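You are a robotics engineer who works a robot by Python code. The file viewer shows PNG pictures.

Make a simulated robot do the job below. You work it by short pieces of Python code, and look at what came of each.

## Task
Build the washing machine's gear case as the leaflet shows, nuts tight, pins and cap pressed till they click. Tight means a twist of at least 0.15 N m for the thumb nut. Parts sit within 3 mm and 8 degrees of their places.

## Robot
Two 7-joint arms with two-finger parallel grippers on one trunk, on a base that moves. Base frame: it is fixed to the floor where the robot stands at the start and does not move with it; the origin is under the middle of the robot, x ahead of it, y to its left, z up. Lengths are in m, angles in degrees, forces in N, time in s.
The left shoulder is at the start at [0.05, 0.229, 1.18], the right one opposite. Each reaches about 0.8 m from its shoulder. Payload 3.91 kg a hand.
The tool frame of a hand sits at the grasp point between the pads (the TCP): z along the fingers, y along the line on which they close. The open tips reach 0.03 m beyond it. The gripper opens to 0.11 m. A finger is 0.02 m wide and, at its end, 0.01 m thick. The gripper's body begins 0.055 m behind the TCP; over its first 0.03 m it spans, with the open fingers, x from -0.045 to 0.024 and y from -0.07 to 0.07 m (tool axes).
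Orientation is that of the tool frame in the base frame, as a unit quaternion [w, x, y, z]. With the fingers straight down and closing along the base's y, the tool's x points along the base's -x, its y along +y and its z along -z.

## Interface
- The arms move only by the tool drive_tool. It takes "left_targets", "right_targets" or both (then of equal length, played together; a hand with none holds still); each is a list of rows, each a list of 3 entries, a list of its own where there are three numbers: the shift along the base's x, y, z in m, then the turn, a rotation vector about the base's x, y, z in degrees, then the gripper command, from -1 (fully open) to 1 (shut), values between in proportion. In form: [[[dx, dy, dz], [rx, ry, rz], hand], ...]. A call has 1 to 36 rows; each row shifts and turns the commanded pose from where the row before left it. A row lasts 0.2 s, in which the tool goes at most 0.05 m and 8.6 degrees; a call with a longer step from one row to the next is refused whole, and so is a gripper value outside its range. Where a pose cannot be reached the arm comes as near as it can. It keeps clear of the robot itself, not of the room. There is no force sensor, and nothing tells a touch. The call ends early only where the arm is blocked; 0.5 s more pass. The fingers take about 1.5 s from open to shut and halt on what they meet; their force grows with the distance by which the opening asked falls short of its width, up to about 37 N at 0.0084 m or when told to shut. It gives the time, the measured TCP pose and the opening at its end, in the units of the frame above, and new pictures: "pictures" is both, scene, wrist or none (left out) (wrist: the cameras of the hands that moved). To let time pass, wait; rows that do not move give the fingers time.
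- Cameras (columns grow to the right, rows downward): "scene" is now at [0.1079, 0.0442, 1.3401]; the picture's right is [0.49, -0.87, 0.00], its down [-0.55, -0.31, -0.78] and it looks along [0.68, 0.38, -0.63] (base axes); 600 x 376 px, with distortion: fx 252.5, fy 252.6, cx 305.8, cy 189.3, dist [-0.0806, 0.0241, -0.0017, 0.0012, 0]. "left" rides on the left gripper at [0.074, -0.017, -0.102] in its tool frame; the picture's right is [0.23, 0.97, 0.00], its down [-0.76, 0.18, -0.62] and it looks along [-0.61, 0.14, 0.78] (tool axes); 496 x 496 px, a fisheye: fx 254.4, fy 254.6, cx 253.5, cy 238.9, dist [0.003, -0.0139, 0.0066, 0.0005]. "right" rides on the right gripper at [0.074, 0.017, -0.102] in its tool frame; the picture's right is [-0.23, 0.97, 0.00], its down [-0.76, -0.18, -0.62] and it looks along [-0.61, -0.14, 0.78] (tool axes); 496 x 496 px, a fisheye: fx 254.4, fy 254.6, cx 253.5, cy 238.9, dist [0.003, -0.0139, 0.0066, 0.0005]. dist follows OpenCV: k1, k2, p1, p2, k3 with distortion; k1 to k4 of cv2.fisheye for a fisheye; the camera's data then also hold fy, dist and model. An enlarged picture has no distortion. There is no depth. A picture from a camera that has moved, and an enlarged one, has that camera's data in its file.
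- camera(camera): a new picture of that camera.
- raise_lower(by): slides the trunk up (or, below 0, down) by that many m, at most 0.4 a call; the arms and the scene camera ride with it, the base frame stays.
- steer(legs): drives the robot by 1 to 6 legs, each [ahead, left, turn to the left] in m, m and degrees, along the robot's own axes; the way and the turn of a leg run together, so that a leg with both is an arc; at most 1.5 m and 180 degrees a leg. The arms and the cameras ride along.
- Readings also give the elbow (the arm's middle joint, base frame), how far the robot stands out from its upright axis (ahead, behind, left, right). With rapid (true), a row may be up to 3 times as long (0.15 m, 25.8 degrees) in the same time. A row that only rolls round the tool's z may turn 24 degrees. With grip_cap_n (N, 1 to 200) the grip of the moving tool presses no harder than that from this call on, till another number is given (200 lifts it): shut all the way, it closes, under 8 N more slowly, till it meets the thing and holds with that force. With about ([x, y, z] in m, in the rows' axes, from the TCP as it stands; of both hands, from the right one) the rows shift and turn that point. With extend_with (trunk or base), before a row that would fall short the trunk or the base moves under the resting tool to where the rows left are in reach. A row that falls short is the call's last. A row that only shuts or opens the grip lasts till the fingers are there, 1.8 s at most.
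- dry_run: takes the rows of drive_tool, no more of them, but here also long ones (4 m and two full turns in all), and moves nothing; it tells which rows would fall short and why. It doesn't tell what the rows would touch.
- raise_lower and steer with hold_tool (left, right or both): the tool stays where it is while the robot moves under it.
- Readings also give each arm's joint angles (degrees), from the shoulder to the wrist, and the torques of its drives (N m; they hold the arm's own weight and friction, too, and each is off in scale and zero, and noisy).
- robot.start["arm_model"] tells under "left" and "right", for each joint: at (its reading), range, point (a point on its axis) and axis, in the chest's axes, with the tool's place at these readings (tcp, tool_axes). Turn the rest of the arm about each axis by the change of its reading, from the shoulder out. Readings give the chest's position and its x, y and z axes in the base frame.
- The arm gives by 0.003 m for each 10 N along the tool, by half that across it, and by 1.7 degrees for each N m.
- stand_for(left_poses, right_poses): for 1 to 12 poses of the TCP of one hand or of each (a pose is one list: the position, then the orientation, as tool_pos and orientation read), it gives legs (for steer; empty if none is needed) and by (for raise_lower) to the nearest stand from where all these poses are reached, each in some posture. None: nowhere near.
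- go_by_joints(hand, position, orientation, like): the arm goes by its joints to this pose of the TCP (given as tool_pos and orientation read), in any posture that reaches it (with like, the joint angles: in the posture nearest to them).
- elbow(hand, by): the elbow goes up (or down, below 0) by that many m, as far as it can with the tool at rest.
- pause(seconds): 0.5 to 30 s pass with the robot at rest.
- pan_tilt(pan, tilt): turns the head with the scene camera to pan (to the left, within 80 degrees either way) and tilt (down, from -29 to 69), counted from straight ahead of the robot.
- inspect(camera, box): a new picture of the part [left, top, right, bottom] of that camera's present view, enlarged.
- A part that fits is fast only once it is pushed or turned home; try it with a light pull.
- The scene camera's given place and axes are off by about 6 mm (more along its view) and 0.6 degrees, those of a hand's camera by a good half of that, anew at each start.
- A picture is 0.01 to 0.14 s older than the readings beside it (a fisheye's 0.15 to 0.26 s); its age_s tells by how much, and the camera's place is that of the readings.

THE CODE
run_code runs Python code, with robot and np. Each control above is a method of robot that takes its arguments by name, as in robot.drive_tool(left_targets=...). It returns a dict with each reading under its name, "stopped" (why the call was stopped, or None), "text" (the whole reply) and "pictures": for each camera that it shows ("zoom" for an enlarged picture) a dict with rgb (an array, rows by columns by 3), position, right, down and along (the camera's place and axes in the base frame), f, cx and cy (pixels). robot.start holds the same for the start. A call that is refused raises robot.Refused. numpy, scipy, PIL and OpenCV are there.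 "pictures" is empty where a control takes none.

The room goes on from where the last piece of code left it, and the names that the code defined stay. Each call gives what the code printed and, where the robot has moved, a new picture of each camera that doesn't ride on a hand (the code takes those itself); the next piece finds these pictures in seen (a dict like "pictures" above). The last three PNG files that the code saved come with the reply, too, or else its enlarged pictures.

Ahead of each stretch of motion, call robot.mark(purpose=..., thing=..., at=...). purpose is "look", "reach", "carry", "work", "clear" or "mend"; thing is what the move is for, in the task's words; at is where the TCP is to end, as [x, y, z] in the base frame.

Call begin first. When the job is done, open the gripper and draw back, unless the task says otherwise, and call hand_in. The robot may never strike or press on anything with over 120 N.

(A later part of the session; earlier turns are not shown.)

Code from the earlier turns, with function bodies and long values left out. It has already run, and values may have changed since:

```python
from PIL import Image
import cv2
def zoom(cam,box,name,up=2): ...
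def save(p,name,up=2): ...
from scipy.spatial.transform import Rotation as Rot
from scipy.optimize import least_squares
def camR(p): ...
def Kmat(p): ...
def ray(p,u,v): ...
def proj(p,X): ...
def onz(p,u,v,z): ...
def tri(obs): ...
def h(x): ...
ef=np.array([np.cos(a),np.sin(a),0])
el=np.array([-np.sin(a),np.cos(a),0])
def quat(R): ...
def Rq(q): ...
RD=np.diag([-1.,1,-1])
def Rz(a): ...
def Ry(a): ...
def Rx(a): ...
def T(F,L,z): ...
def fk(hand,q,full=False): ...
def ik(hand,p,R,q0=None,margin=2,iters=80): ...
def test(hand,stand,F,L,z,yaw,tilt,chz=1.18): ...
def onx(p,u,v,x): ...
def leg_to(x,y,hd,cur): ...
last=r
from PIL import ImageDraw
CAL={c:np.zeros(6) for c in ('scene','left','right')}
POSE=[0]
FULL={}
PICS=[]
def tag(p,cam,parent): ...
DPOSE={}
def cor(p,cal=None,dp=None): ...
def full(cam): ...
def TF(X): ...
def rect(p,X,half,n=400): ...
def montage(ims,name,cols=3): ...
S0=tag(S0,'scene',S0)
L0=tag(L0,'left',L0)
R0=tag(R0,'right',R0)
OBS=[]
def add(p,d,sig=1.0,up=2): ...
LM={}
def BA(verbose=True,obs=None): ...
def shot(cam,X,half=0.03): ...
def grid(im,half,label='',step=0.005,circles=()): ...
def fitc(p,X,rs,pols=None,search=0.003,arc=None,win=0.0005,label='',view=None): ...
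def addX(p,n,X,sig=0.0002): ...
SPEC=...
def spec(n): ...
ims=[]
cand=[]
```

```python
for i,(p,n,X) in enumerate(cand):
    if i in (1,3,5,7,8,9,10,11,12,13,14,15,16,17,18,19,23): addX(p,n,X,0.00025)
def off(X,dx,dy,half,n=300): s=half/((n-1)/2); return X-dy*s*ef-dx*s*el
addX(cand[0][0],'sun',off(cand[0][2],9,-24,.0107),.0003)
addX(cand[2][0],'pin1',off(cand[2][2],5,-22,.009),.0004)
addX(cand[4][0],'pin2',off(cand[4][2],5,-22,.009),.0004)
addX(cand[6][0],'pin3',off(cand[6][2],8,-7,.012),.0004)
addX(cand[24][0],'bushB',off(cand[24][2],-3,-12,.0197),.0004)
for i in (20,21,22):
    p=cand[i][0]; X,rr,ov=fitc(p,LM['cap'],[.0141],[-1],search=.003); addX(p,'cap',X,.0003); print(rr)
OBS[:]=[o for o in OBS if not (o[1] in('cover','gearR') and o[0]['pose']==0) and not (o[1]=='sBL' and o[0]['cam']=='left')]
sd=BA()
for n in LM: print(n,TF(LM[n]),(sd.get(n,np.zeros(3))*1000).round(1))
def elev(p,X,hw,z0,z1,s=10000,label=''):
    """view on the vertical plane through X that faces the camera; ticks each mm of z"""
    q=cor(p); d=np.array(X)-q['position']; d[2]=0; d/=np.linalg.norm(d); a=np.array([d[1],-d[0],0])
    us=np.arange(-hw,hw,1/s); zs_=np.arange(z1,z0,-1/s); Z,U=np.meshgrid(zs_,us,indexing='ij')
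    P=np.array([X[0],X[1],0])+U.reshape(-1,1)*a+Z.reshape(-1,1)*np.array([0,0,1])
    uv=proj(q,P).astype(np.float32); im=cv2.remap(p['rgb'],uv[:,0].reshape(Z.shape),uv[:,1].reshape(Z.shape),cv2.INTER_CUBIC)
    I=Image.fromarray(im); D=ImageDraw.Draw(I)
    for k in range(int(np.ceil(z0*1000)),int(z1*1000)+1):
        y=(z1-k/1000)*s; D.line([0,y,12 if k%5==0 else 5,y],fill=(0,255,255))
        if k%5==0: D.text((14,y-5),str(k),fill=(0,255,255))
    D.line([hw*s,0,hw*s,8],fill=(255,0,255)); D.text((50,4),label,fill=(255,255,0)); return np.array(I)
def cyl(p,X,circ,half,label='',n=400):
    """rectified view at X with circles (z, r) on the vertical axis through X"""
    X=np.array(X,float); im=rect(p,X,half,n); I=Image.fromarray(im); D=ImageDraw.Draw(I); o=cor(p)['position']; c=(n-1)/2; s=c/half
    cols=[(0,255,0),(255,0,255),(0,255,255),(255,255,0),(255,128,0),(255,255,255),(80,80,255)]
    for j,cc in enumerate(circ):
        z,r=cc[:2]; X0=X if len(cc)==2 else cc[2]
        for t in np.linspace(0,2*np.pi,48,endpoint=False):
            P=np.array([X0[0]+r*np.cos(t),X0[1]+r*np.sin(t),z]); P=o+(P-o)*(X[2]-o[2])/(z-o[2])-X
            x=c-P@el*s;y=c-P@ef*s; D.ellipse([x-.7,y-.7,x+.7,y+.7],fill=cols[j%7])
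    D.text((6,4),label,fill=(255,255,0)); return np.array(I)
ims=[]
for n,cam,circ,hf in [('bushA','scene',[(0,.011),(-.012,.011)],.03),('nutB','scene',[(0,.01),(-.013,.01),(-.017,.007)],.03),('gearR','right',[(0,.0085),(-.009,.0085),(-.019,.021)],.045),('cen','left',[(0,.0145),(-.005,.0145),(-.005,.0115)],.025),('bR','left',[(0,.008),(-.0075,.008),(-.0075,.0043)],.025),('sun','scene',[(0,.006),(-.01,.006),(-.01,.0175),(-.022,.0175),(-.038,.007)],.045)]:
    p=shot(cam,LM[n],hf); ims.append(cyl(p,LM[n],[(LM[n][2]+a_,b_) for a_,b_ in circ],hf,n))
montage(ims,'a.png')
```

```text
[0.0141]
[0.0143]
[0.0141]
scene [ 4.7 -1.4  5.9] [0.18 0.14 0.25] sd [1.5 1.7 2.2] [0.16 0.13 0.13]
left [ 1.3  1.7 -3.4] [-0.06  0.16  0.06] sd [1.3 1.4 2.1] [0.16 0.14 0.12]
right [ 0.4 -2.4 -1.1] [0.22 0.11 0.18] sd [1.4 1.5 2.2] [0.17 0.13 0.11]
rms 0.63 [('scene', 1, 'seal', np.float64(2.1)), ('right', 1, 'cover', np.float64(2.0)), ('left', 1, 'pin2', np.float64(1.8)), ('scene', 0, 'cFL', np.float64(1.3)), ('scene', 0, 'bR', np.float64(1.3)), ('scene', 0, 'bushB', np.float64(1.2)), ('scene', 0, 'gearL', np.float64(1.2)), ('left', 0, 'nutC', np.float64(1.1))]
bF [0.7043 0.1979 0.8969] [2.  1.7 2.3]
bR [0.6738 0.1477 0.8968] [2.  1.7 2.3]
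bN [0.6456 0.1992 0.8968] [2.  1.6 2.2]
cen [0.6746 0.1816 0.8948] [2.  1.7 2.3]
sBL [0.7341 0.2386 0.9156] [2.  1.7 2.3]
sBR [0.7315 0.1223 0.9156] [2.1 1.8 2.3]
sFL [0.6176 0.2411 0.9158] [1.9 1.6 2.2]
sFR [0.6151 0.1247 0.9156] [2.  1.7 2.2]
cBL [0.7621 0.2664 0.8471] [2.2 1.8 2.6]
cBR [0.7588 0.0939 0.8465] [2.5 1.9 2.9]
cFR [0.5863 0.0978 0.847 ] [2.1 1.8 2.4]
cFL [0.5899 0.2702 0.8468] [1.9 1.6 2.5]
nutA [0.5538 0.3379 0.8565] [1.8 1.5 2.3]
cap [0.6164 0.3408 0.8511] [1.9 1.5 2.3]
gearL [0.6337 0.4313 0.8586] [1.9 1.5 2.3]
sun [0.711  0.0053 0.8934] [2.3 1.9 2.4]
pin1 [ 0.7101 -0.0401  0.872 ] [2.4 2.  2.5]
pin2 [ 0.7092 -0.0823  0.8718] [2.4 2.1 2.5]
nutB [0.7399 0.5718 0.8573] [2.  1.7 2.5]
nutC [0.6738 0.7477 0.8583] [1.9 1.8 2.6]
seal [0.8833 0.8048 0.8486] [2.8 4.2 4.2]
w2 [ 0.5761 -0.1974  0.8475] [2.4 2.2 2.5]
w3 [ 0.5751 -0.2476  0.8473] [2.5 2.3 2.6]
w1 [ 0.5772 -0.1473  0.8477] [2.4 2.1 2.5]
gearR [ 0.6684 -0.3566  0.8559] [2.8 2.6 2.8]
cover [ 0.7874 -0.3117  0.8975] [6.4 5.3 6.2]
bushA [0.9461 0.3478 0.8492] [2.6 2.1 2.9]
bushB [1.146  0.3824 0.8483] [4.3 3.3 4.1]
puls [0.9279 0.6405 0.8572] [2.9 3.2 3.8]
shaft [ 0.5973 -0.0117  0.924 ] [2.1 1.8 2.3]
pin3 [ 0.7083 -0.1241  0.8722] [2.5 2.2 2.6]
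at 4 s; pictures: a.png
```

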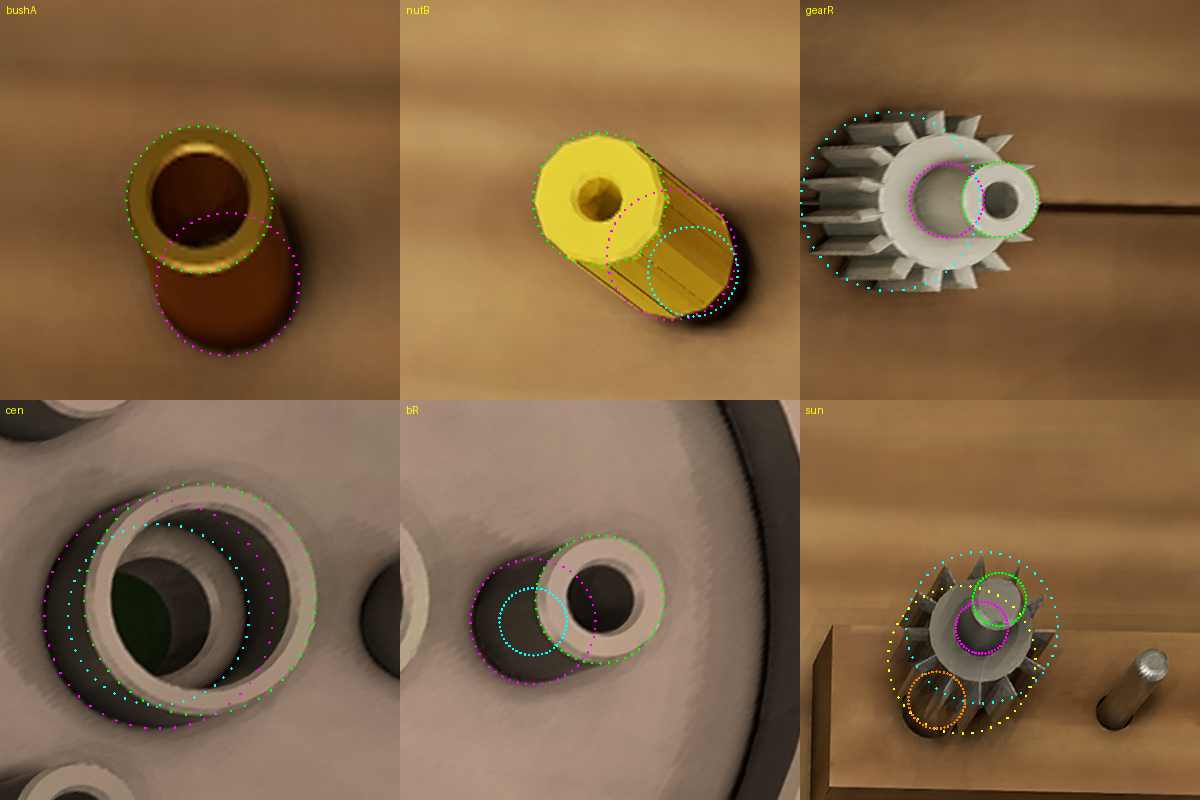

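```python
def tool(hand,r=None):
    r=r or last; return np.array(r[hand+'_tool_pos'],float),Rq(r[hand+'_orientation'])
def draw(p,segs,up=1,label=''):
    I=Image.fromarray(p['rgb']).resize((int(p['rgb'].shape[1]*up),int(p['rgb'].shape[0]*up)),Image.LANCZOS); D=ImageDraw.Draw(I)
    for A,B in segs:
        uv=proj(cor(p),np.linspace(A,B,14))
        for u,v in (uv+.5)*up-.5: D.ellipse([u-1,v-1,u+1,v+1],fill=(0,255,0))
    D.text((4,4),label,fill=(255,255,0)); return np.array(I)
def fingersegs(hand,sgn,gap=None):
    P,R=tool(hand); g=(last[hand+'_finger_gap'] if gap is None else gap)/2*sgn; W=lambda x,y,z:P+R@np.array([x,y,z])
    return [(W(.01,g,.03),W(-.01,g,.03)),(W(.01,g,.03),W(.01,g,.01)),(W(-.01,g,.03),W(-.01,g,.01)),(W(.01,g,.03),W(.01,g+sgn*.01,.03))],W(0,g,.025)
ims=[]
FT={}
for hand in ('left','right'):
    for sg in (1,-1):
        segs,X=fingersegs(hand,sg); p=shot(hand,X,0.02); p2=dict(p); p2['rgb']=(255*(p['rgb']/255)**0.5).astype(np.uint8); ims.append(draw(p2,segs,1,hand+str(sg))); FT[hand,sg,'open']=(p,tool(hand),last[hand+'_finger_gap'])
montage(ims,'a.png',2)
print(last['left_orientation'],last['left_tool_pos'],last['left_joint angles'])
```

```text
[0.0, -0.193, 0.981, 0.0] [0.3443, 0.7708, 1.1657] [27.6, 111.8, -4.5, 119.1, 119.3, -100.8, 25.7]
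at 4 s; pictures: a.png
```

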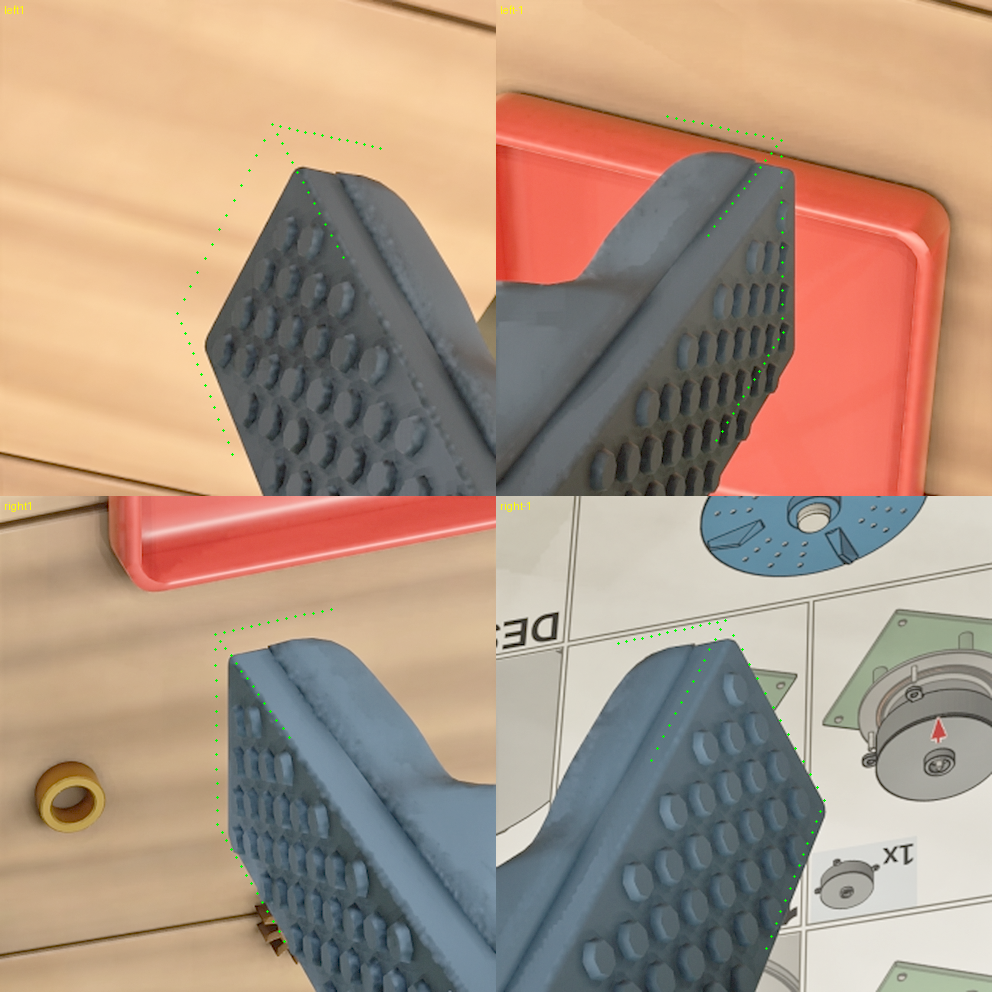

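```python
for hand,p0 in (('left',L0),('right',R0)):
    for r,p in ((robot.start,p0),(last,full(hand))):
        P,R=tool(hand,r); print(hand,R.T@(p['pos0']-P),(p['R0']@R).round(4).tolist())
r=robot.camera(camera='right'); print(r.keys()); print(r['text'])
FOBS=[('left',1,1,299,166),('left',1,-1,203,346),('left',-1,1,299,170),('left',-1,-1,300,360),('right',1,1,227,161),('right',1,-1,227,342),('right',-1,1,237,142),('right',-1,-1,331,316)]
for hand,sg,sx,u,v in FOBS:
    p,(P,R),g=FT[hand,sg,'open']; o,d=ray(cor(p),u,v); o=R.T@(o-P); d=R.T@d
    print(hand,sg,sx,'at x=+-.01:',o+d*(sx*.01-o[0])/d[0],' at y:',o+d*(sg*g/2-o[1])/d[1], 'cam',o)
```

```text
left [ 0.0745 -0.0177 -0.1031] [[0.2286, 0.9735, 0.0006], [-0.7619, 0.1793, -0.6224], [-0.606, 0.1419, 0.7827]]
left [ 0.0732 -0.016  -0.1034] [[0.2234, 0.9747, -0.0006], [-0.7618, 0.1742, -0.624], [-0.6081, 0.1399, 0.7814]]
right [ 0.0739  0.0167 -0.0997] [[-0.2264, 0.974, 0.0007], [-0.762, -0.1767, -0.623], [-0.6067, -0.1416, 0.7822]]
right [ 0.0743  0.0172 -0.1014] [[-0.2284, 0.9736, -0.0017], [-0.761, -0.1796, -0.6235], [-0.6073, -0.1411, 0.7819]]
dict_keys(['stopped', 'text', 'taken', 'pictures'])
taken
left 1 1 at x=+-.01: [0.01   0.0554 0.0235]  at y: [0.0104 0.0549 0.0226] cam [ 0.0744 -0.0149 -0.107 ]
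left 1 -1 at x=+-.01: [-0.01    0.0562  0.0254]  at y: [-0.0084  0.0549  0.0229] cam [ 0.0744 -0.0149 -0.107 ]
left -1 1 at x=+-.01: [ 0.01   -0.0522  0.0247]  at y: [ 0.0053 -0.0549  0.0342] cam [ 0.0744 -0.0149 -0.107 ]
left -1 -1 at x=+-.01: [-0.01   -0.0524  0.0255]  at y: [-0.0157 -0.0549  0.0344] cam [ 0.0744 -0.0149 -0.107 ]
right 1 1 at x=+-.01: [0.01   0.0545 0.0253]  at y: [0.0093 0.0549 0.0266] cam [ 0.0768  0.0182 -0.1006]
right 1 -1 at x=+-.01: [-0.01    0.055   0.0274]  at y: [-0.0097  0.0549  0.0269] cam [ 0.0768  0.0182 -0.1006]
right -1 1 at x=+-.01: [ 0.01   -0.0532  0.0266]  at y: [ 0.0084 -0.0549  0.0296] cam [ 0.0768  0.0182 -0.1006]
right -1 -1 at x=+-.01: [-0.01   -0.0542  0.0281]  at y: [-0.0109 -0.0549  0.0294] cam [ 0.0768  0.0182 -0.1006]
at 4 s; pictures: none, as the robot has not moved
```

```python
def orth(R): U,_,Vt=np.linalg.svd(R); return U@Vt
EXT={'left':(np.array([.074,-.017,-.102]),orth(np.array([[.2271,.9738,0],[-.7615,.1776,-.6234],[-.607,.1416,.782]]))),
     'right':(np.array([.074,.017,-.102]),orth(np.array([[-.2271,.9738,0],[-.7615,-.1776,-.6234],[-.607,-.1416,.782]])))}
READ={0:robot.start,1:last}
TOOLP={}
def fuse(p):
    hand=p['cam']
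    if hand=='scene': return
    k=(hand,p['pose']); t,Rc=EXT[hand]
    if k not in TOOLP:
        P,R=tool(hand,READ[p['pose']]); R2=camR(p).T@Rc; Rm=orth(R+R2); P2=np.array(p['position'])-Rm@t
        TOOLP[k]=(0.6*P+0.4*P2,Rm)
    P,R=TOOLP[k]; p['pos0']=P+R@t; p['R0']=Rc@R.T; p['Rp']=p['R0']
for p in PICS: fuse(p)
def tag(p,cam,parent):
    p=dict(p); p['cam']=cam; p['Rp']=camR(parent); p['pos0']=np.array(p['position'],float); p['R0']=camR(p); p['pose']=POSE[0]; p['id']=len(PICS); fuse(p); PICS.append(p); return p
def incam(p,cal=None):
    """the same picture, with its camera given in the tool frame"""
    c=CAL[p['cam']] if cal is None else cal; t,Rc=EXT[p['cam']]; q=dict(p)
    W=Rot.from_rotvec(Rc.T@c[3:]).as_matrix(); q['position']=t+Rc.T@c[:3]; q['right'],q['down'],q['along']=Rc@W.T; return q
def truetool(hand,pose=None):
    pose=POSE[0] if pose is None else pose
    f=full(hand) if pose==POSE[0] else FULL[(hand,pose)]
    q=cor(f); qi=incam(f); R=camR(q).T@camR(qi); return q['position']-R@qi['position'],R
FING=np.array([0.027,0.0098,0.0003])  # tip z, half width, pad offset
FO=[(FT[hd,sg,'open'][0],sg,sx,FT[hd,sg,'open'][2],u,v) for hd,sg,sx,u,v in FOBS]
def BA(verbose=True,obs=None):
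    global FING
    obs=OBS if obs is None else obs
    cnt={}
    for o in obs: cnt.setdefault(o[1],set()).add((o[0]['cam'],o[0]['pose']))
    names=[n for n in cnt if len(cnt[n])>=2]; obs=[o for o in obs if o[1] in names]
    X0=[LM[n] if n in LM else tri([(cor(o[0]),o[2],o[3]) for o in obs if o[1]==n])[0] for n in names]
    keys=sorted({(o[0]['cam'],o[0]['pose']) for o in obs}); cams=['scene','left','right']
    x0=np.r_[np.concatenate([CAL[c] for c in cams]),np.concatenate([DPOSE.get(k,np.zeros(6)) for k in keys]),np.concatenate(X0),FING]
    sc=np.r_[[.004,.004,.007],[.008]*3,[.002,.002,.0035],[.005]*3,[.002,.002,.0035],[.005]*3]
    sp=np.concatenate([[.0007]*3+[.002]*3 if k[0]=='scene' else [.0005]*3+[.0015]*3 for k in keys])
    byp={}
    for i,o in enumerate(obs): byp.setdefault((o[0]['cam'],o[0]['pose']),[]).append(i)
    ni=np.array([names.index(o[1]) for o in obs]); nk=len(keys)*6; nl=3*len(names)
    # bearings in each camera's own frame
    Bv=np.array([camR(o[0])@ray(o[0],o[2],o[3])[1] for o in obs]); E1=np.cross(Bv,[0,1,0]); E1/=np.linalg.norm(E1,axis=1)[:,None]; E2=np.cross(Bv,E1)
    sg=np.array([o[4]*np.linalg.norm(ray(o[0],o[2]+1,o[3])[1]-ray(o[0],o[2],o[3])[1]) for o in obs])
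    def res(x):
        X=x[18+nk:18+nk+nl].reshape(-1,3); out=np.zeros((len(obs),2)); fg=x[-3:]
        for k,idx in byp.items():
            p=obs[idx[0]][0]; ci=cams.index(k[0]); ki=keys.index(k); q=cor(p,x[ci*6:ci*6+6],x[18+ki*6:24+ki*6])
            c=(X[ni[idx]]-q['position'])@np.array([q['right'],q['down'],q['along']]).T; c/=np.linalg.norm(c,axis=1)[:,None]
            out[idx]=np.c_[(c*E1[idx]).sum(1),(c*E2[idx]).sum(1)]/sg[idx,None]
        fo=[(proj(incam(p,x[cams.index(p['cam'])*6:][:6]),[sx*fg[1],s*(g/2+fg[2]),fg[0]])[0]-[u,v])/(p['f']*0.002) for p,s,sx,g,u,v in FO]
        return np.r_[out.ravel(),x[:18]/sc,x[18:18+nk]/sp,np.ravel(fo),(fg-[.029,.0098,.0003])/[.003,.0005,.0005]]
    from scipy.sparse import lil_matrix
    nr=len(res(x0)); Sp=lil_matrix((nr,len(x0)),dtype=int)
    for i,o in enumerate(obs):
        ci=cams.index(o[0]['cam']); ki=keys.index((o[0]['cam'],o[0]['pose']))
        Sp[2*i:2*i+2,ci*6:ci*6+6]=1; Sp[2*i:2*i+2,18+ki*6:24+ki*6]=1; Sp[2*i:2*i+2,18+nk+3*ni[i]:21+nk+3*ni[i]]=1
    for j in range(18+nk): Sp[2*len(obs)+j,j]=1
    Sp[2*len(obs)+18+nk:,6:18]=1; Sp[2*len(obs)+18+nk:,-3:]=1
    from scipy.optimize._numdiff import approx_derivative, group_columns
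    Sp=Sp.tocsr(); gr=group_columns(Sp); x=x0
    for it in range(5):
        r=res(x); J=approx_derivative(res,x,method='2-point',abs_step=1e-6,sparsity=(Sp,gr)).toarray()
        w=np.ones(len(r)); e=np.repeat(np.linalg.norm(r[:2*len(obs)].reshape(-1,2),axis=1),2); w[:2*len(obs)]=1/np.sqrt(1+(e/2.5)**2) if it>0 else 1
        Jw=J*w[:,None]; H=Jw.T@Jw; x=x-np.linalg.solve(H,Jw.T@(r*w))
    sd=np.sqrt(np.diag(np.linalg.inv(H))); r=res(x); FING=x[-3:].copy()
    for i,c in enumerate(cams):
        CAL[c]=x[i*6:i*6+6].copy()
        if verbose: print(c,(CAL[c][:3]*1000).round(1),np.degrees(CAL[c][3:]).round(2),'sd',(sd[i*6:i*6+3]*1000).round(1),np.degrees(sd[i*6+3:i*6+6]).round(2))
    for i,k in enumerate(keys): DPOSE[k]=x[18+i*6:24+i*6].copy()
    for i,n in enumerate(names): LM[n]=x[18+nk+3*i:21+nk+3*i].copy()
    e=np.linalg.norm(r[:2*len(obs)].reshape(-1,2),axis=1)
    if verbose:
        print('fing',FING*1000,sd[-3:]*1000,'rms f',r[2*len(obs)+18+nk:-3].std().round(2),'pose rms',r[2*len(obs)+18:2*len(obs)+18+nk].std().round(2))
        print('rms',np.sqrt((e**2).mean()).round(2),[(obs[i][0]['cam'],obs[i][0]['pose'],obs[i][1],float(e[i].round(1))) for i in np.argsort(-e)[:6]])
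    return {n:sd[18+nk+3*i:21+nk+3*i] for i,n in enumerate(names)}
sd=BA()
for n in ('cen','bR','bushA','nutA','gearL','gearR','sun','pin1'): print(n,TF(LM[n]),(sd[n]*1000).round(1))
for hd in ('left','right'): print(TF(truetool(hd)[0]),Rot.from_matrix(truetool(hd)[1]@RD.T).as_euler('zyx',degrees=True))
```

```text
scene [ 4.5 -1.4  5.2] [0.2  0.22 0.15] sd [1.  1.5 1.6] [0.16 0.12 0.12]
left [ 0.4  1.  -4.2] [-0.15  0.06  0.03] sd [0.4 1.  1.4] [0.15 0.11 0.09]
right [ 0.1 -3.7 -2. ] [0.11 0.07 0.12] sd [0.4 1.  1.5] [0.15 0.11 0.08]
fing [27.9175  9.7155  0.1006] [1.6248 0.1382 0.4364] rms f 0.37 pose rms 0.31
rms 0.66 [('left', 1, 'pin2', 2.4), ('scene', 1, 'seal', 2.2), ('right', 1, 'cover', 2.1), ('left', 1, 'sun', 1.6), ('left', 1, 'pin1', 1.6), ('scene', 0, 'bR', 1.4)]
cen [0.6736 0.1809 0.8966] [1.1 0.7 1.8]
bR [0.6729 0.1471 0.8986] [1.2 0.7 1.9]
bushA [0.9445 0.3467 0.8506] [1.8 1.3 2.5]
nutA [0.5532 0.3365 0.8581] [1.1 0.7 1.9]
gearL [0.6327 0.4296 0.8601] [1.1 0.7 1.9]
gearR [ 0.668  -0.3567  0.8582] [1.9 1.6 2.3]
sun [0.7101 0.005  0.8953] [1.4 0.9 2. ]
pin1 [ 0.7093 -0.0404  0.8739] [1.5 1.  2.1]
[0.605  0.5892 1.1661] [22.1721  0.0142 -0.0333]
[0.7333 0.2461 1.2153] [22.0982  0.0115 -0.0527]
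at 4 s; pictures: none, as the robot has not moved
```

```python
sc=cor(full('scene')); rc=cor(full('right')); lc=cor(full('left'))
for n,o in {'BL':[(sc,264.5,187),(rc,h(559),h(294)),(lc,h(179),h(379))],'TL':[(sc,258.5,48),(cor(S0),h(511),h(158)),(lc,h(97),h(657))],'TR':[(sc,465,53),(cor(S0),h(770),h(169))],'BR':[(sc,438,191),(cor(S0),h(749),h(359)),(rc,h(200),h(385))]}.items():
    X,e=tri(o); print(n,TF(X),np.round(e,4))
A0=21.7
def Rof(s): return Rz(A0+s[3])@Ry(-s[4])@Rx(s[5])@RD
def Pof(s): return T(s[0],s[1],s[2])
def state_from(P,R,gap,near=0):
    y,t,ro=Rot.from_matrix(Rz(-A0)@R@RD.T).as_euler('ZYX',degrees=True); y=near+(y-near+180)%360-180
    return np.r_[TF(P),y,-t,ro,gap]
CMD={hd:state_from(*truetool(hd),0.11) for hd in ('left','right')}
for hd in CMD: CMD[hd][4:6]=0
KEYS=dict(F=0,L=1,z=2,yaw=3,tilt=4,roll=5,gap=6)
def plan(hand,wps,smooth=2.0):
    s=CMD[hand].copy(); S=[s.copy()]; ts=[0.]
    for w in wps:
        n=s.copy()
        if 'X' in w: n[:3]=TF(w['X'])
        for k,i in KEYS.items():
            if k in w: n[i]=w[k]
            if 'd'+k in w: n[i]+=w['d'+k]
        ang=np.linalg.norm(n[3:6]-s[3:6])
        dt=max(np.linalg.norm(n[:3]-s[:3])/w.get('v',0.04),ang/w.get('w',8.0),w.get('rows',0),abs(n[6]-s[6])/0.016 if w.get('slowgap',True) else 0,1e-3)
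        S.append(n); ts.append(ts[-1]+dt); s=n
    S=np.array(S); ts=np.array(ts); N=max(1,int(np.ceil(ts[-1]+smooth-1e-6))); ts=ts*max(1e-3,(N-smooth))/ts[-1]
    off=np.linspace(0,smooth,9); out=[]
    for k in range(1,N+1): out.append([np.interp(k-off,ts,S[:,i]).mean() for i in range(7)])
    return np.array(out)
def torows(s0,S):
    rows=[]
    for s in S:
        rows.append([[float(x) for x in Pof(s)-Pof(s0)],[float(x) for x in Rot.from_matrix(Rof(s)@Rof(s0).T).as_rotvec(degrees=True)],float(np.clip(1-2*s[6]/0.11,-1,1))]); s0=s
    return rows
LOG=[]
def got(r):
    global last
    last=r; POSE[0]+=1; READ[POSE[0]]=r
def report(hand):
    m=state_from(*tool(hand),last[hand+'_finger_gap'],CMD[hand][3]); d=m-CMD[hand]
    print(hand,'cmd',CMD[hand].round(4),'| meas-cmd mm',(d[:3]*1000).round(1),'deg',d[3:6].round(1),'gap %.4f'%m[6],'q',np.round(last[hand+'_joint angles']).astype(int).tolist())
def move(left=None,right=None,dry=False,smooth=2.0,quiet=False,**kw):
    P={hd:plan(hd,w,smooth) for hd,w in (('left',left),('right',right)) if w}
    N=max(len(v) for v in P.values())
    for hd in P: P[hd]=np.vstack([P[hd]]+[P[hd][-1:]]*(N-len(P[hd])))
    if dry:
        k=max(1,int(np.ceil(N/36))); idx=sorted(set(list(range(k-1,N,k))+[N-1]))[-36:]
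        r=robot.dry_run(**{hd+'_targets':torows(CMD[hd],P[hd][idx]) for hd in P}); print(N,'rows:',r['text']); return r
    for i in range(0,N,36):
        r=robot.drive_tool(**{hd+'_targets':torows(CMD[hd],P[hd][i:i+36]) for hd in P},**kw); got(r); LOG.append(r['text'])
        for hd in P: CMD[hd]=P[hd][i:i+36][-1].copy()
        extra=[l for l in r['text'].split('\n') if not any(l.startswith(k) for k in ('time_s','left_','right_','trunk travel','robot x','stands out','chest','head pan'))]
        if extra: print('NOTE',extra)
        if r['stopped']: print('STOPPED',r['stopped']); break
    if not quiet:
        for hd in P: report(hd)
        print('t',r['time_s'],'chest z',r['chest position'][2])
    return r
def mark(purpose,thing,X): robot.mark(purpose=purpose,thing=thing,at=[round(float(x),4) for x in X])
b=TF(LM['bushA']); s_=TF(LM['sun'])
wl=[dict(F=0.86,L=0.42,z=1.06,yaw=-60,gap=0.06),dict(F=b[0],L=b[1]+0.01,z=0.945,yaw=-80,gap=0.045)]
wr=[dict(F=0.70,L=-0.06,z=1.05,yaw=50,gap=0.05)]
move(left=wl+[dict(L=b[1],z=0.875)],right=wr,dry=True)
```

```text
BL [0.8111 0.2783 0.8474] [0.0007 0.0009 0.001 ]
TL [0.9629 0.275  1.1046] [0.0002 0.0002 0.0002]
TR [ 0.9586 -0.1442  1.1038] [0.0009 0.0009]
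BR [ 0.8041 -0.1402  0.8455] [0.0009 0.0013 0.0012]
16 rows: left hand would fall short: row 10, 11, 12, 13, 14, 15, 16 (row 10: joint 1, 2 at its end (1 is at the shoulder); short by 0.006 m and 1.0 degrees; another posture of the arm reaches the last pose; with extend_with the robot looks for a place from which the rows are in reach)
at 4 s; pictures: scene
```

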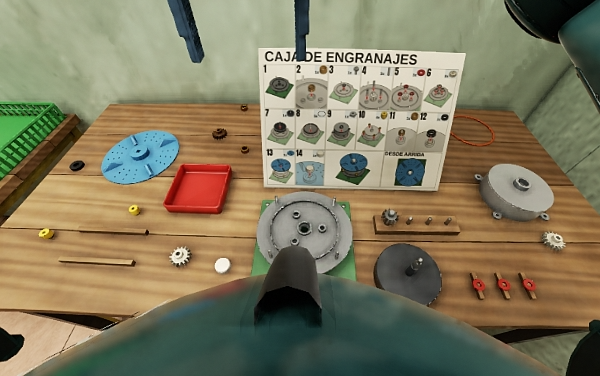

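```python
def chest(): return np.array(last['chest position'],float),np.array(last['chest axes'],float).T
def iks(hand,s,q0=None):
    c,Rc=chest(); return ik(hand,Rc.T@(Pof(s)-c),Rc.T@Rof(s),last[hand+'_joint angles'] if q0 is None else q0)
def fks(hand,q):
    c,Rc=chest(); p,R,P,A=fk(hand,q,True); return state_from(c+Rc@p,Rc@R,0)[:6],TF(c+Rc@P[3]),TF(c+Rc@P[5])
s=np.array([0.90,0.39,1.0,-70,0,0,.11])
for q0 in ([60,20,-20,60,30,-100,-60],[70,40,-40,60,60,-100,-70],[80,50,-50,60,80,-100,-70]):
    q,e=iks('left',s,q0); print(q.round(0),e)
    qa=np.array(last['left_joint angles'])
    for t in np.linspace(0,1,6): print('  ',[x.round(2) for x in fks('left',qa+(q-qa)*t)])
for wl0 in ([dict(F=0.70,L=0.50,z=1.0,yaw=-30,gap=0.06)],[dict(F=0.72,L=0.40,z=1.02,yaw=-30,gap=0.06)]):
    move(left=wl0+wl[1:]+[dict(L=b[1],z=0.875)],right=wr,dry=True)
```

```text
[  68.   21.  -44.   67.   54. -113.  -41.] 4.660975301157524e-05
   [array([ 0.61,  0.59,  1.17,  0.44, -0.02,  0.01]), array([0.33, 0.7 , 1.29]), array([0.61, 0.59, 1.36])]
   [array([ 0.66,  0.63,  1.13, -7.54,  6.47, -6.54]), array([0.37, 0.72, 1.21]), array([0.65, 0.65, 1.32])]
   [array([  0.73,   0.62,   1.07, -17.82,   9.94,  -9.61]), array([0.44, 0.71, 1.13]), array([0.71, 0.66, 1.26])]
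   [array([  0.8 ,   0.58,   1.03, -32.03,  10.49,  -9.25]), array([0.52, 0.67, 1.09]), array([0.79, 0.62, 1.21])]
   [array([  0.86,   0.49,   1.  , -50.05,   7.64,  -5.65]), array([0.59, 0.6 , 1.07]), array([0.86, 0.52, 1.19])]
   [array([  0.9 ,   0.39,   1.  , -70.  ,   0.  ,   0.01]), array([0.65, 0.51, 1.08]), array([0.9 , 0.39, 1.19])]
[  69.   22.  -47.   67.   56. -112.  -40.] 3.322622350870523e-05
   [array([ 0.61,  0.59,  1.17,  0.44, -0.02,  0.01]), array([0.33, 0.7 , 1.29]), array([0.61, 0.59, 1.36])]
   [array([ 0.66,  0.62,  1.13, -7.32,  6.27, -6.99]), array([0.37, 0.72, 1.21]), array([0.65, 0.65, 1.31])]
   [array([  0.73,   0.62,   1.07, -17.58,   9.72, -10.35]), array([0.44, 0.71, 1.14]), array([0.71, 0.66, 1.26])]
   [array([  0.8 ,   0.57,   1.02, -31.89,  10.4 , -10.02]), array([0.52, 0.67, 1.09]), array([0.79, 0.62, 1.21])]
   [array([  0.86,   0.49,   1.  , -50.03,   7.67,  -6.14]), array([0.59, 0.6 , 1.07]), array([0.86, 0.52, 1.18])]
   [array([  0.9 ,   0.39,   1.  , -70.  ,   0.  ,   0.01]), array([0.65, 0.52, 1.09]), array([0.9 , 0.39, 1.19])]
[  76.   27.  -63.   67.   70. -104.  -36.] 1.3483446847725581e-05
   [array([ 0.61,  0.59,  1.17,  0.44, -0.02,  0.01]), array([0.33, 0.7 , 1.29]), array([0.61, 0.59, 1.36])]
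   [array([ 0.66,  0.62,  1.12, -6.25,  5.37, -9.58]), array([0.37, 0.72, 1.21]), array([0.65, 0.65, 1.31])]
   [array([  0.73,   0.61,   1.07, -16.46,   8.83, -14.59]), array([0.43, 0.71, 1.14]), array([0.71, 0.66, 1.25])]
   [array([  0.79,   0.56,   1.02, -31.26,  10.23, -14.35]), array([0.51, 0.68, 1.11]), array([0.79, 0.61, 1.2 ])]
   [array([  0.85,   0.48,   1.  , -50.01,   8.11,  -8.89]), array([0.59, 0.62, 1.1 ]), array([0.86, 0.52, 1.18])]
   [array([  0.9 ,   0.39,   1.  , -70.  ,   0.  ,   0.  ]), array([0.65, 0.54, 1.12]), array([0.9 , 0.39, 1.19])]
17 rows: left hand would fall short: row 12, 13, 14, 15, 16, 17 (row 12: joint 1, 2 at its end (1 is at the shoulder); short by 0.032 m and 5.0 degrees; another posture of the arm reaches the last pose; with extend_with the robot looks for a place from which the rows are in reach)
17 rows: left hand would fall short: row 12, 13, 14, 15, 16, 17 (row 12: joint 1, 2 at its end (1 is at the shoulder); short by 0.039 m and 8.0 degrees; another posture of the arm reaches the last pose; with extend_with the robot looks for a place from which the rows are in reach)
at 4 s; pictures: scene
```

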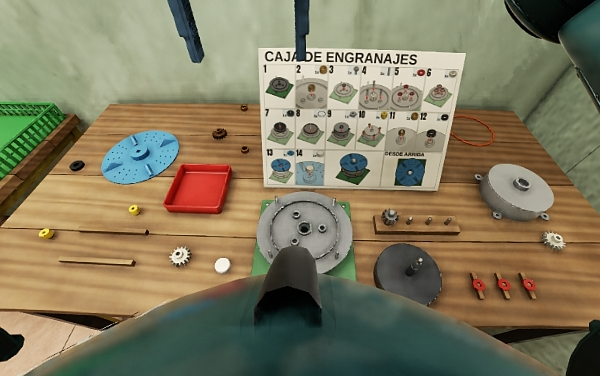

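```python
def joints(hand,s,like):
    s=np.array(s,float); r=robot.go_by_joints(hand=hand,position=[float(x) for x in Pof(s)],orientation=quat(Rof(s)),like=[float(x) for x in like]); got(r); LOG.append(r['text'])
    if r['stopped']: print('STOPPED',r['stopped'])
    CMD[hand][:6]=s[:6]; report(hand)
mark('reach','bronze bush',T(b[0],b[1],0.872))
joints('left',[0.91,0.39,0.99,-70,0,0],[76,27,-63,67,70,-104,-36])
print(last['text'])
save(full('left'),'a.png')
```

```text
left cmd [  0.91   0.39   0.99 -70.     0.     0.     0.11] | meas-cmd mm [ 0.7 -0.  -1.2] deg [ 0.1 -0.2 -0.2] gap 0.1098 q [78, 26, -67, 63, 72, -101, -37]
time_s: 7.4
left_tool_pos: [0.702, 0.6991, 0.9888]
left_orientation: [-0.002, 0.408, 0.913, -0.001]
left_finger_gap: 0.1098
left_joint angles: [78.3, 26.1, -66.8, 62.8, 72.3, -100.9, -37.4]
left_joint torques: [15.23, 0.67, 6.04, 0.76, 0.0, 0.11, 0.03]
left_elbow: [0.4092, 0.736, 1.1288]
right_tool_pos: [0.5905, 0.4998, 1.2157]
right_orientation: [0.0, -0.192, 0.981, -0.001]
right_finger_gap: 0.1098
right_joint angles: [109.7, -0.7, -72.5, 72.4, 104.7, -111.6, 79.1]
right_joint torques: [12.55, 1.84, 4.97, -1.59, -0.07, 0.02, -0.16]
right_elbow: [0.6216, 0.2228, 1.2882]
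trunk travel left (down, up): [-0.4, 0.103]
robot x, y, heading: [0.2336, 0.2859, 22.1]
stands out: [0.66, 0.295, 0.421, 0.295]
chest position: [0.2324, 0.2882, 1.181]
chest axes: [[0.9262, 0.3771, 0.0], [-0.3771, 0.9262, 0.0001], [0.0001, -0.0001, 1.0]]
head pan, tilt: [0.1, 52.0]
at 7 s; pictures: scene, a.png
```

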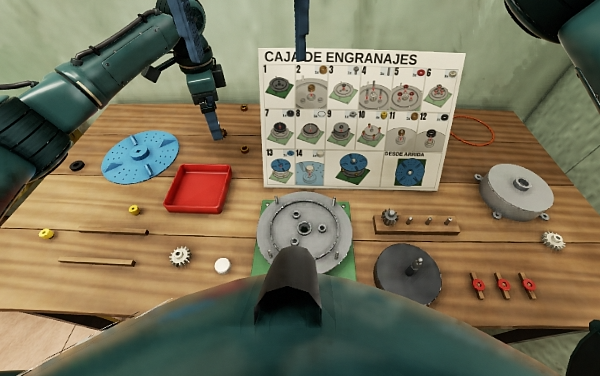

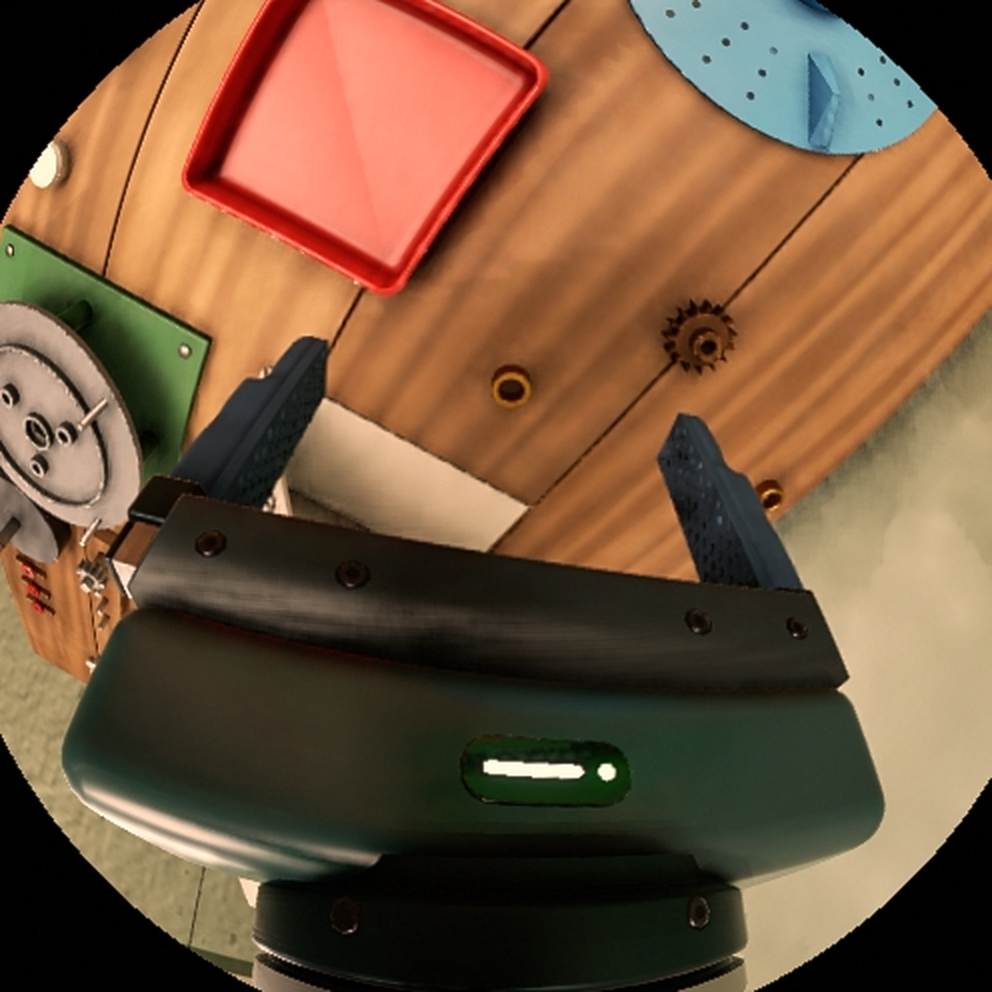

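```python
SPEC['b']=([.0043,.008],[1,-1]); SPEC['cen']=([.0115,.0145],[1,-1]); SPEC['cap']=([.0141],[-1]); SPEC['bush']=([.0073,.0109],[1,0]); SPEC['nut']=([.0033],[1]); SPEC['gear']=([.00425,.0085],[1,0]); SPEC['w']=([.0044,.011],[0,0]); SPEC['shaft']=([.0024],[-1]); SPEC['pin']=([.0029],[-1])
CAND=[]
def meas(items,name='a.png',search=0.003,cols=4,extra=()):
    global CAND
    CAND=[]; ims=[]
    for cam,names in items.items():
        for n in names:
            try:
                rs,po=spec(n); p=shot(cam,LM[n],max(rs)+search+0.006); X,rr,ov=fitc(p,LM[n],rs,po,search=search,label=str(len(CAND))+' '+n); ims.append(ov); CAND.append((p,n,X))
                print(len(CAND)-1,n,cam,((TF(X)-TF(LM[n]))[:2]*1000).round(2))
            except Exception as e: print(n,cam,'fail',str(e)[:60])
    montage(ims+list(extra),name,cols)
def keep(idx=None,skip=(),sig=0.0002):
    for i,(p,n,X) in enumerate(CAND):
        if (idx is None or i in idx) and i not in skip: addX(p,n,X,sig)
meas({'left':['bushA','bushB','cap','cen','bF','bN','bR','sBL','sBR']})
X=onz(cor(full('left')),h(708),h(346),0.86); print(TF(X)); LM['gearBrown']=X
p=shot('left',X,0.035); p2=shot('left',onz(cor(full('left')),h(265),h(373),0.85),0.04)
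montage([p['rgb'],p2['rgb']],'b.png')
```

```text
0 bushA left [ 0.38 -2.43]
1 bushB left [-0.92 -2.52]
2 cap left [ 2.62 -0.2 ]
3 cen left [1.2  0.88]
4 bF left [0.99 0.57]
5 bN left [1.55 0.9 ]
6 bR left [1.13 1.35]
7 sBL left [ 0.8  -0.12]
8 sBR left [0.78 1.75]
[1.011  0.4298 0.86  ]
at 7 s; pictures: a.png, b.png
```

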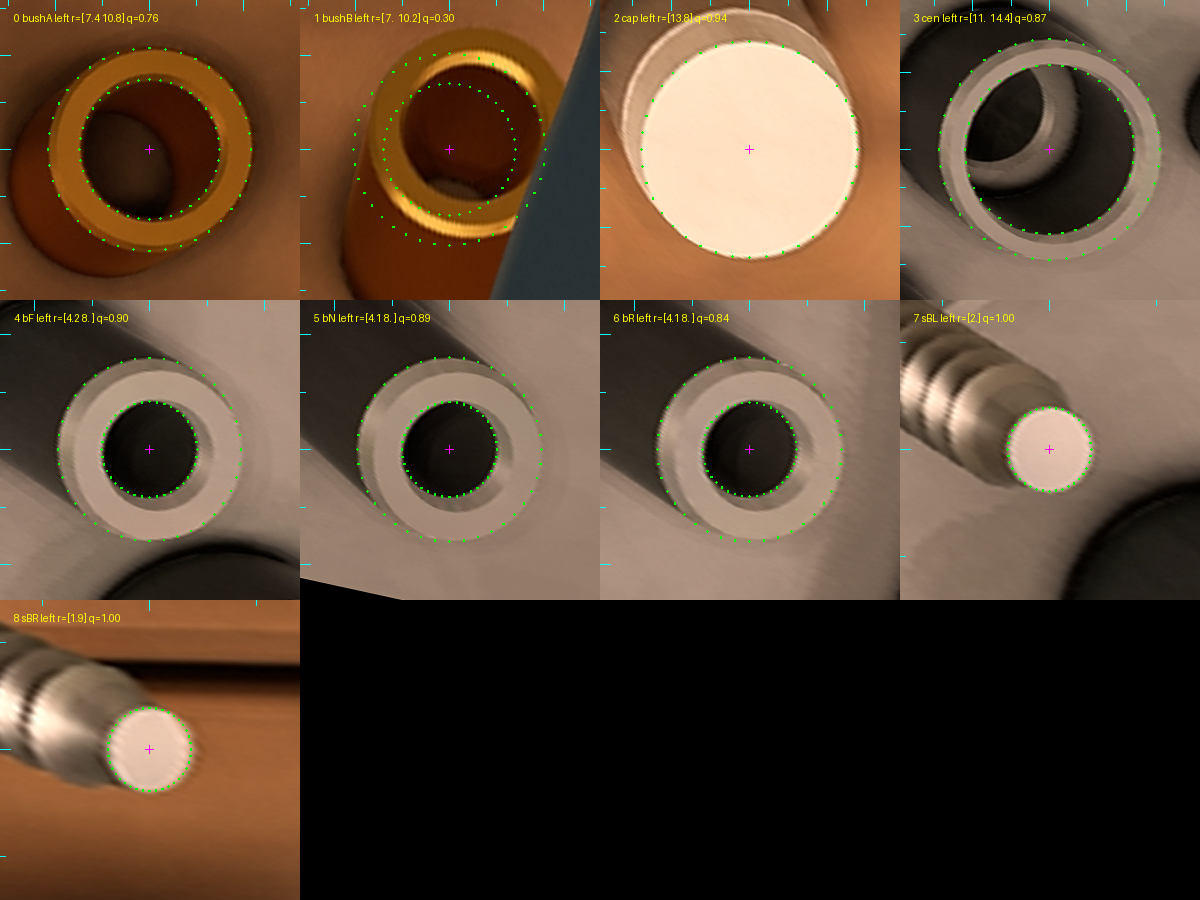

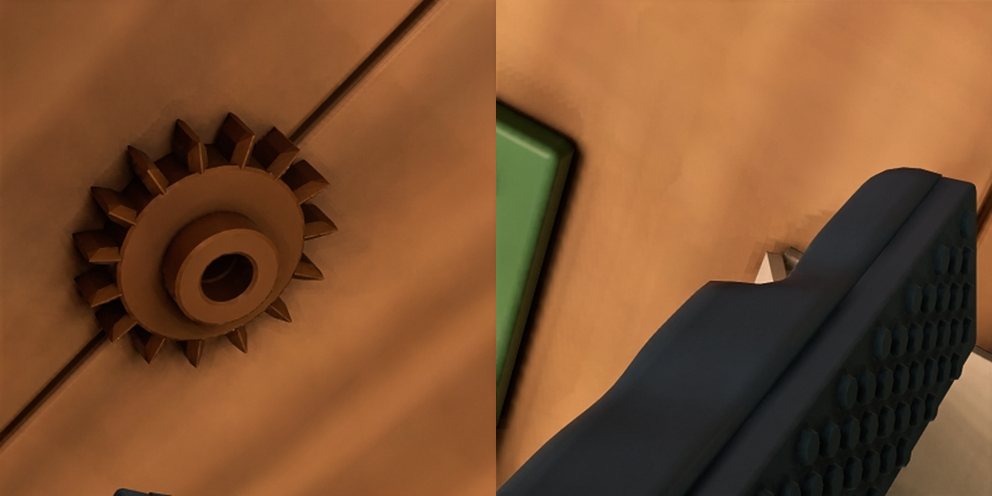

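```python
keep(skip=(1,2),sig=0.00025); addX(CAND[1][0],'bushB',off(CAND[1][2],25,-20,.0159),.0004); addX(CAND[2][0],'cap',CAND[2][2],.0004)
sd=BA()
for n in ('cen','bR','bushA','bushB','sun'): print(n,TF(LM[n]),(sd[n]*1000).round(1))
b=TF(LM['bushA']); TIP=FING[0]
zg=b[2]+0.0005-0.006+TIP
wl=[dict(F=b[0],L=b[1],z=zg+0.035,yaw=-80,gap=0.045,v=0.03),dict(z=zg,v=0.012)]
wr=[dict(F=0.70,L=-0.05,z=1.03,yaw=50,gap=0.045)]
r=move(left=wl,right=wr,dry=True)
```

```text
scene [ 4.1 -0.1  4.2] [0.36 0.33 0.13] sd [0.9 1.3 1.5] [0.12 0.11 0.12]
left [ 0.8  0.8 -5. ] [-0.24 -0.07 -0.05] sd [0.3 1.  1.4] [0.11 0.09 0.08]
right [ 0.4 -3.9 -2.8] [ 0.04 -0.03  0.14] sd [0.3 1.  1.4] [0.11 0.1  0.08]
fing [28.0495  9.7771  0.4033] [1.5665 0.1325 0.3698] rms f 0.41 pose rms 0.43
rms 0.7 [('left', 1, 'pin2', 2.8), ('scene', 1, 'seal', 2.3), ('right', 1, 'cover', 2.2), ('left', 1, 'pin1', 1.8), ('left', 1, 'sun', 1.8), ('scene', 0, 'bR', 1.4)]
cen [0.6733 0.1801 0.8973] [0.7 0.5 1.7]
bR [0.6725 0.1463 0.8994] [0.7 0.6 1.7]
bushA [0.944  0.3451 0.8523] [0.8 0.6 1.8]
bushB [1.1403 0.3786 0.8541] [1.5 0.9 2.2]
sun [0.7094 0.0041 0.8965] [0.8 0.7 1.8]
11 rows: every row is in reach
at 7 s; pictures: scene
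```

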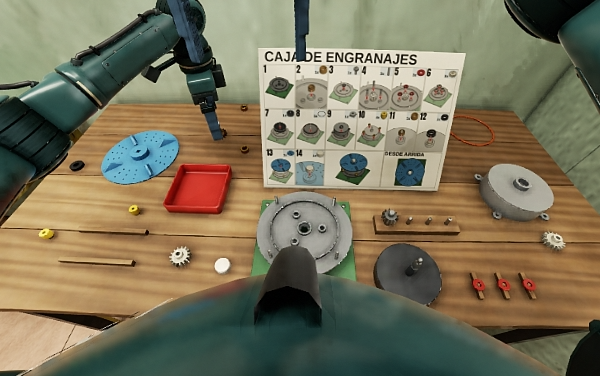

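```python
r=move(left=wl,right=wr)
def bright(p,g=0.6): q=dict(p); q['rgb']=(255*(p['rgb']/255)**g).astype(np.uint8); return q
ims=[]
for hand in ('left','right'):
    P,R=truetool(hand); g=last[hand+'_finger_gap']
    p=shot(hand,P+R@np.array([0,0,.025]),0.034); FT[hand,'mid']=(p,g)
    q=incam(p); I=Image.fromarray(bright(p)['rgb']).resize((992,992),Image.LANCZOS); D=ImageDraw.Draw(I)
    for s in (1,-1):
        for sx in (1,-1):
            u,v=(proj(q,[sx*FING[1],s*(g/2+FING[2]),FING[0]])[0]+.5)*2-.5; D.ellipse([u-2,v-2,u+2,v+2],fill=(0,255,0)); print(hand,s,sx,round(u),round(v))
    I.save(hand+'.png')
meas({'left':['bushA'],'right':['sun','pin1','pin2','pin3','cen','bR','bF','bN','sBR','sFR','sBL','shaft']})
```

```text
NOTE ["left joints allow a turn about the tool's z of: [110.0, -230.0]", "right joints allow a turn about the tool's z of: [160.0, -180.0]"]
left cmd [  0.944    0.3451   0.8749 -80.       0.       0.       0.045 ] | meas-cmd mm [-1.5  2.   0.2] deg [0.3 0.1 0.2] gap 0.0453 q [72, 12, -71, 40, 67, -86, -55]
right cmd [ 0.7   -0.05   1.03  50.     0.     0.     0.045] | meas-cmd mm [-0.5  1.2 -2. ] deg [0.1 0.1 0.2] gap 0.0445 q [92, 60, -85, 123, 95, -95, 13]
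t 10.3 chest z 1.1807
left 1 1 858 441
left 1 -1 775 665
left -1 1 205 302
left -1 -1 168 545
right 1 1 802 303
right 1 -1 841 540
right -1 1 164 437
right -1 -1 249 655
0 bushA left [-1.84  1.35]
1 sun right [-0.15  1.89]
2 pin1 right [-0.59  2.53]
3 pin2 right [-0.63  2.5 ]
4 pin3 right [-0.7  2.2]
5 cen right [-0.14  3.  ]
6 bR right [-0.09  2.59]
7 bF right [-0.07  3.04]
8 bN right [-0.25  3.21]
9 sBR right [-3.34  2.76]
10 sFR right [-0.21  2.48]
11 sBL right [-1.11  1.17]
12 shaft right [-0.08  1.79]
at 10 s; pictures: scene, left.png, right.png, a.png
```

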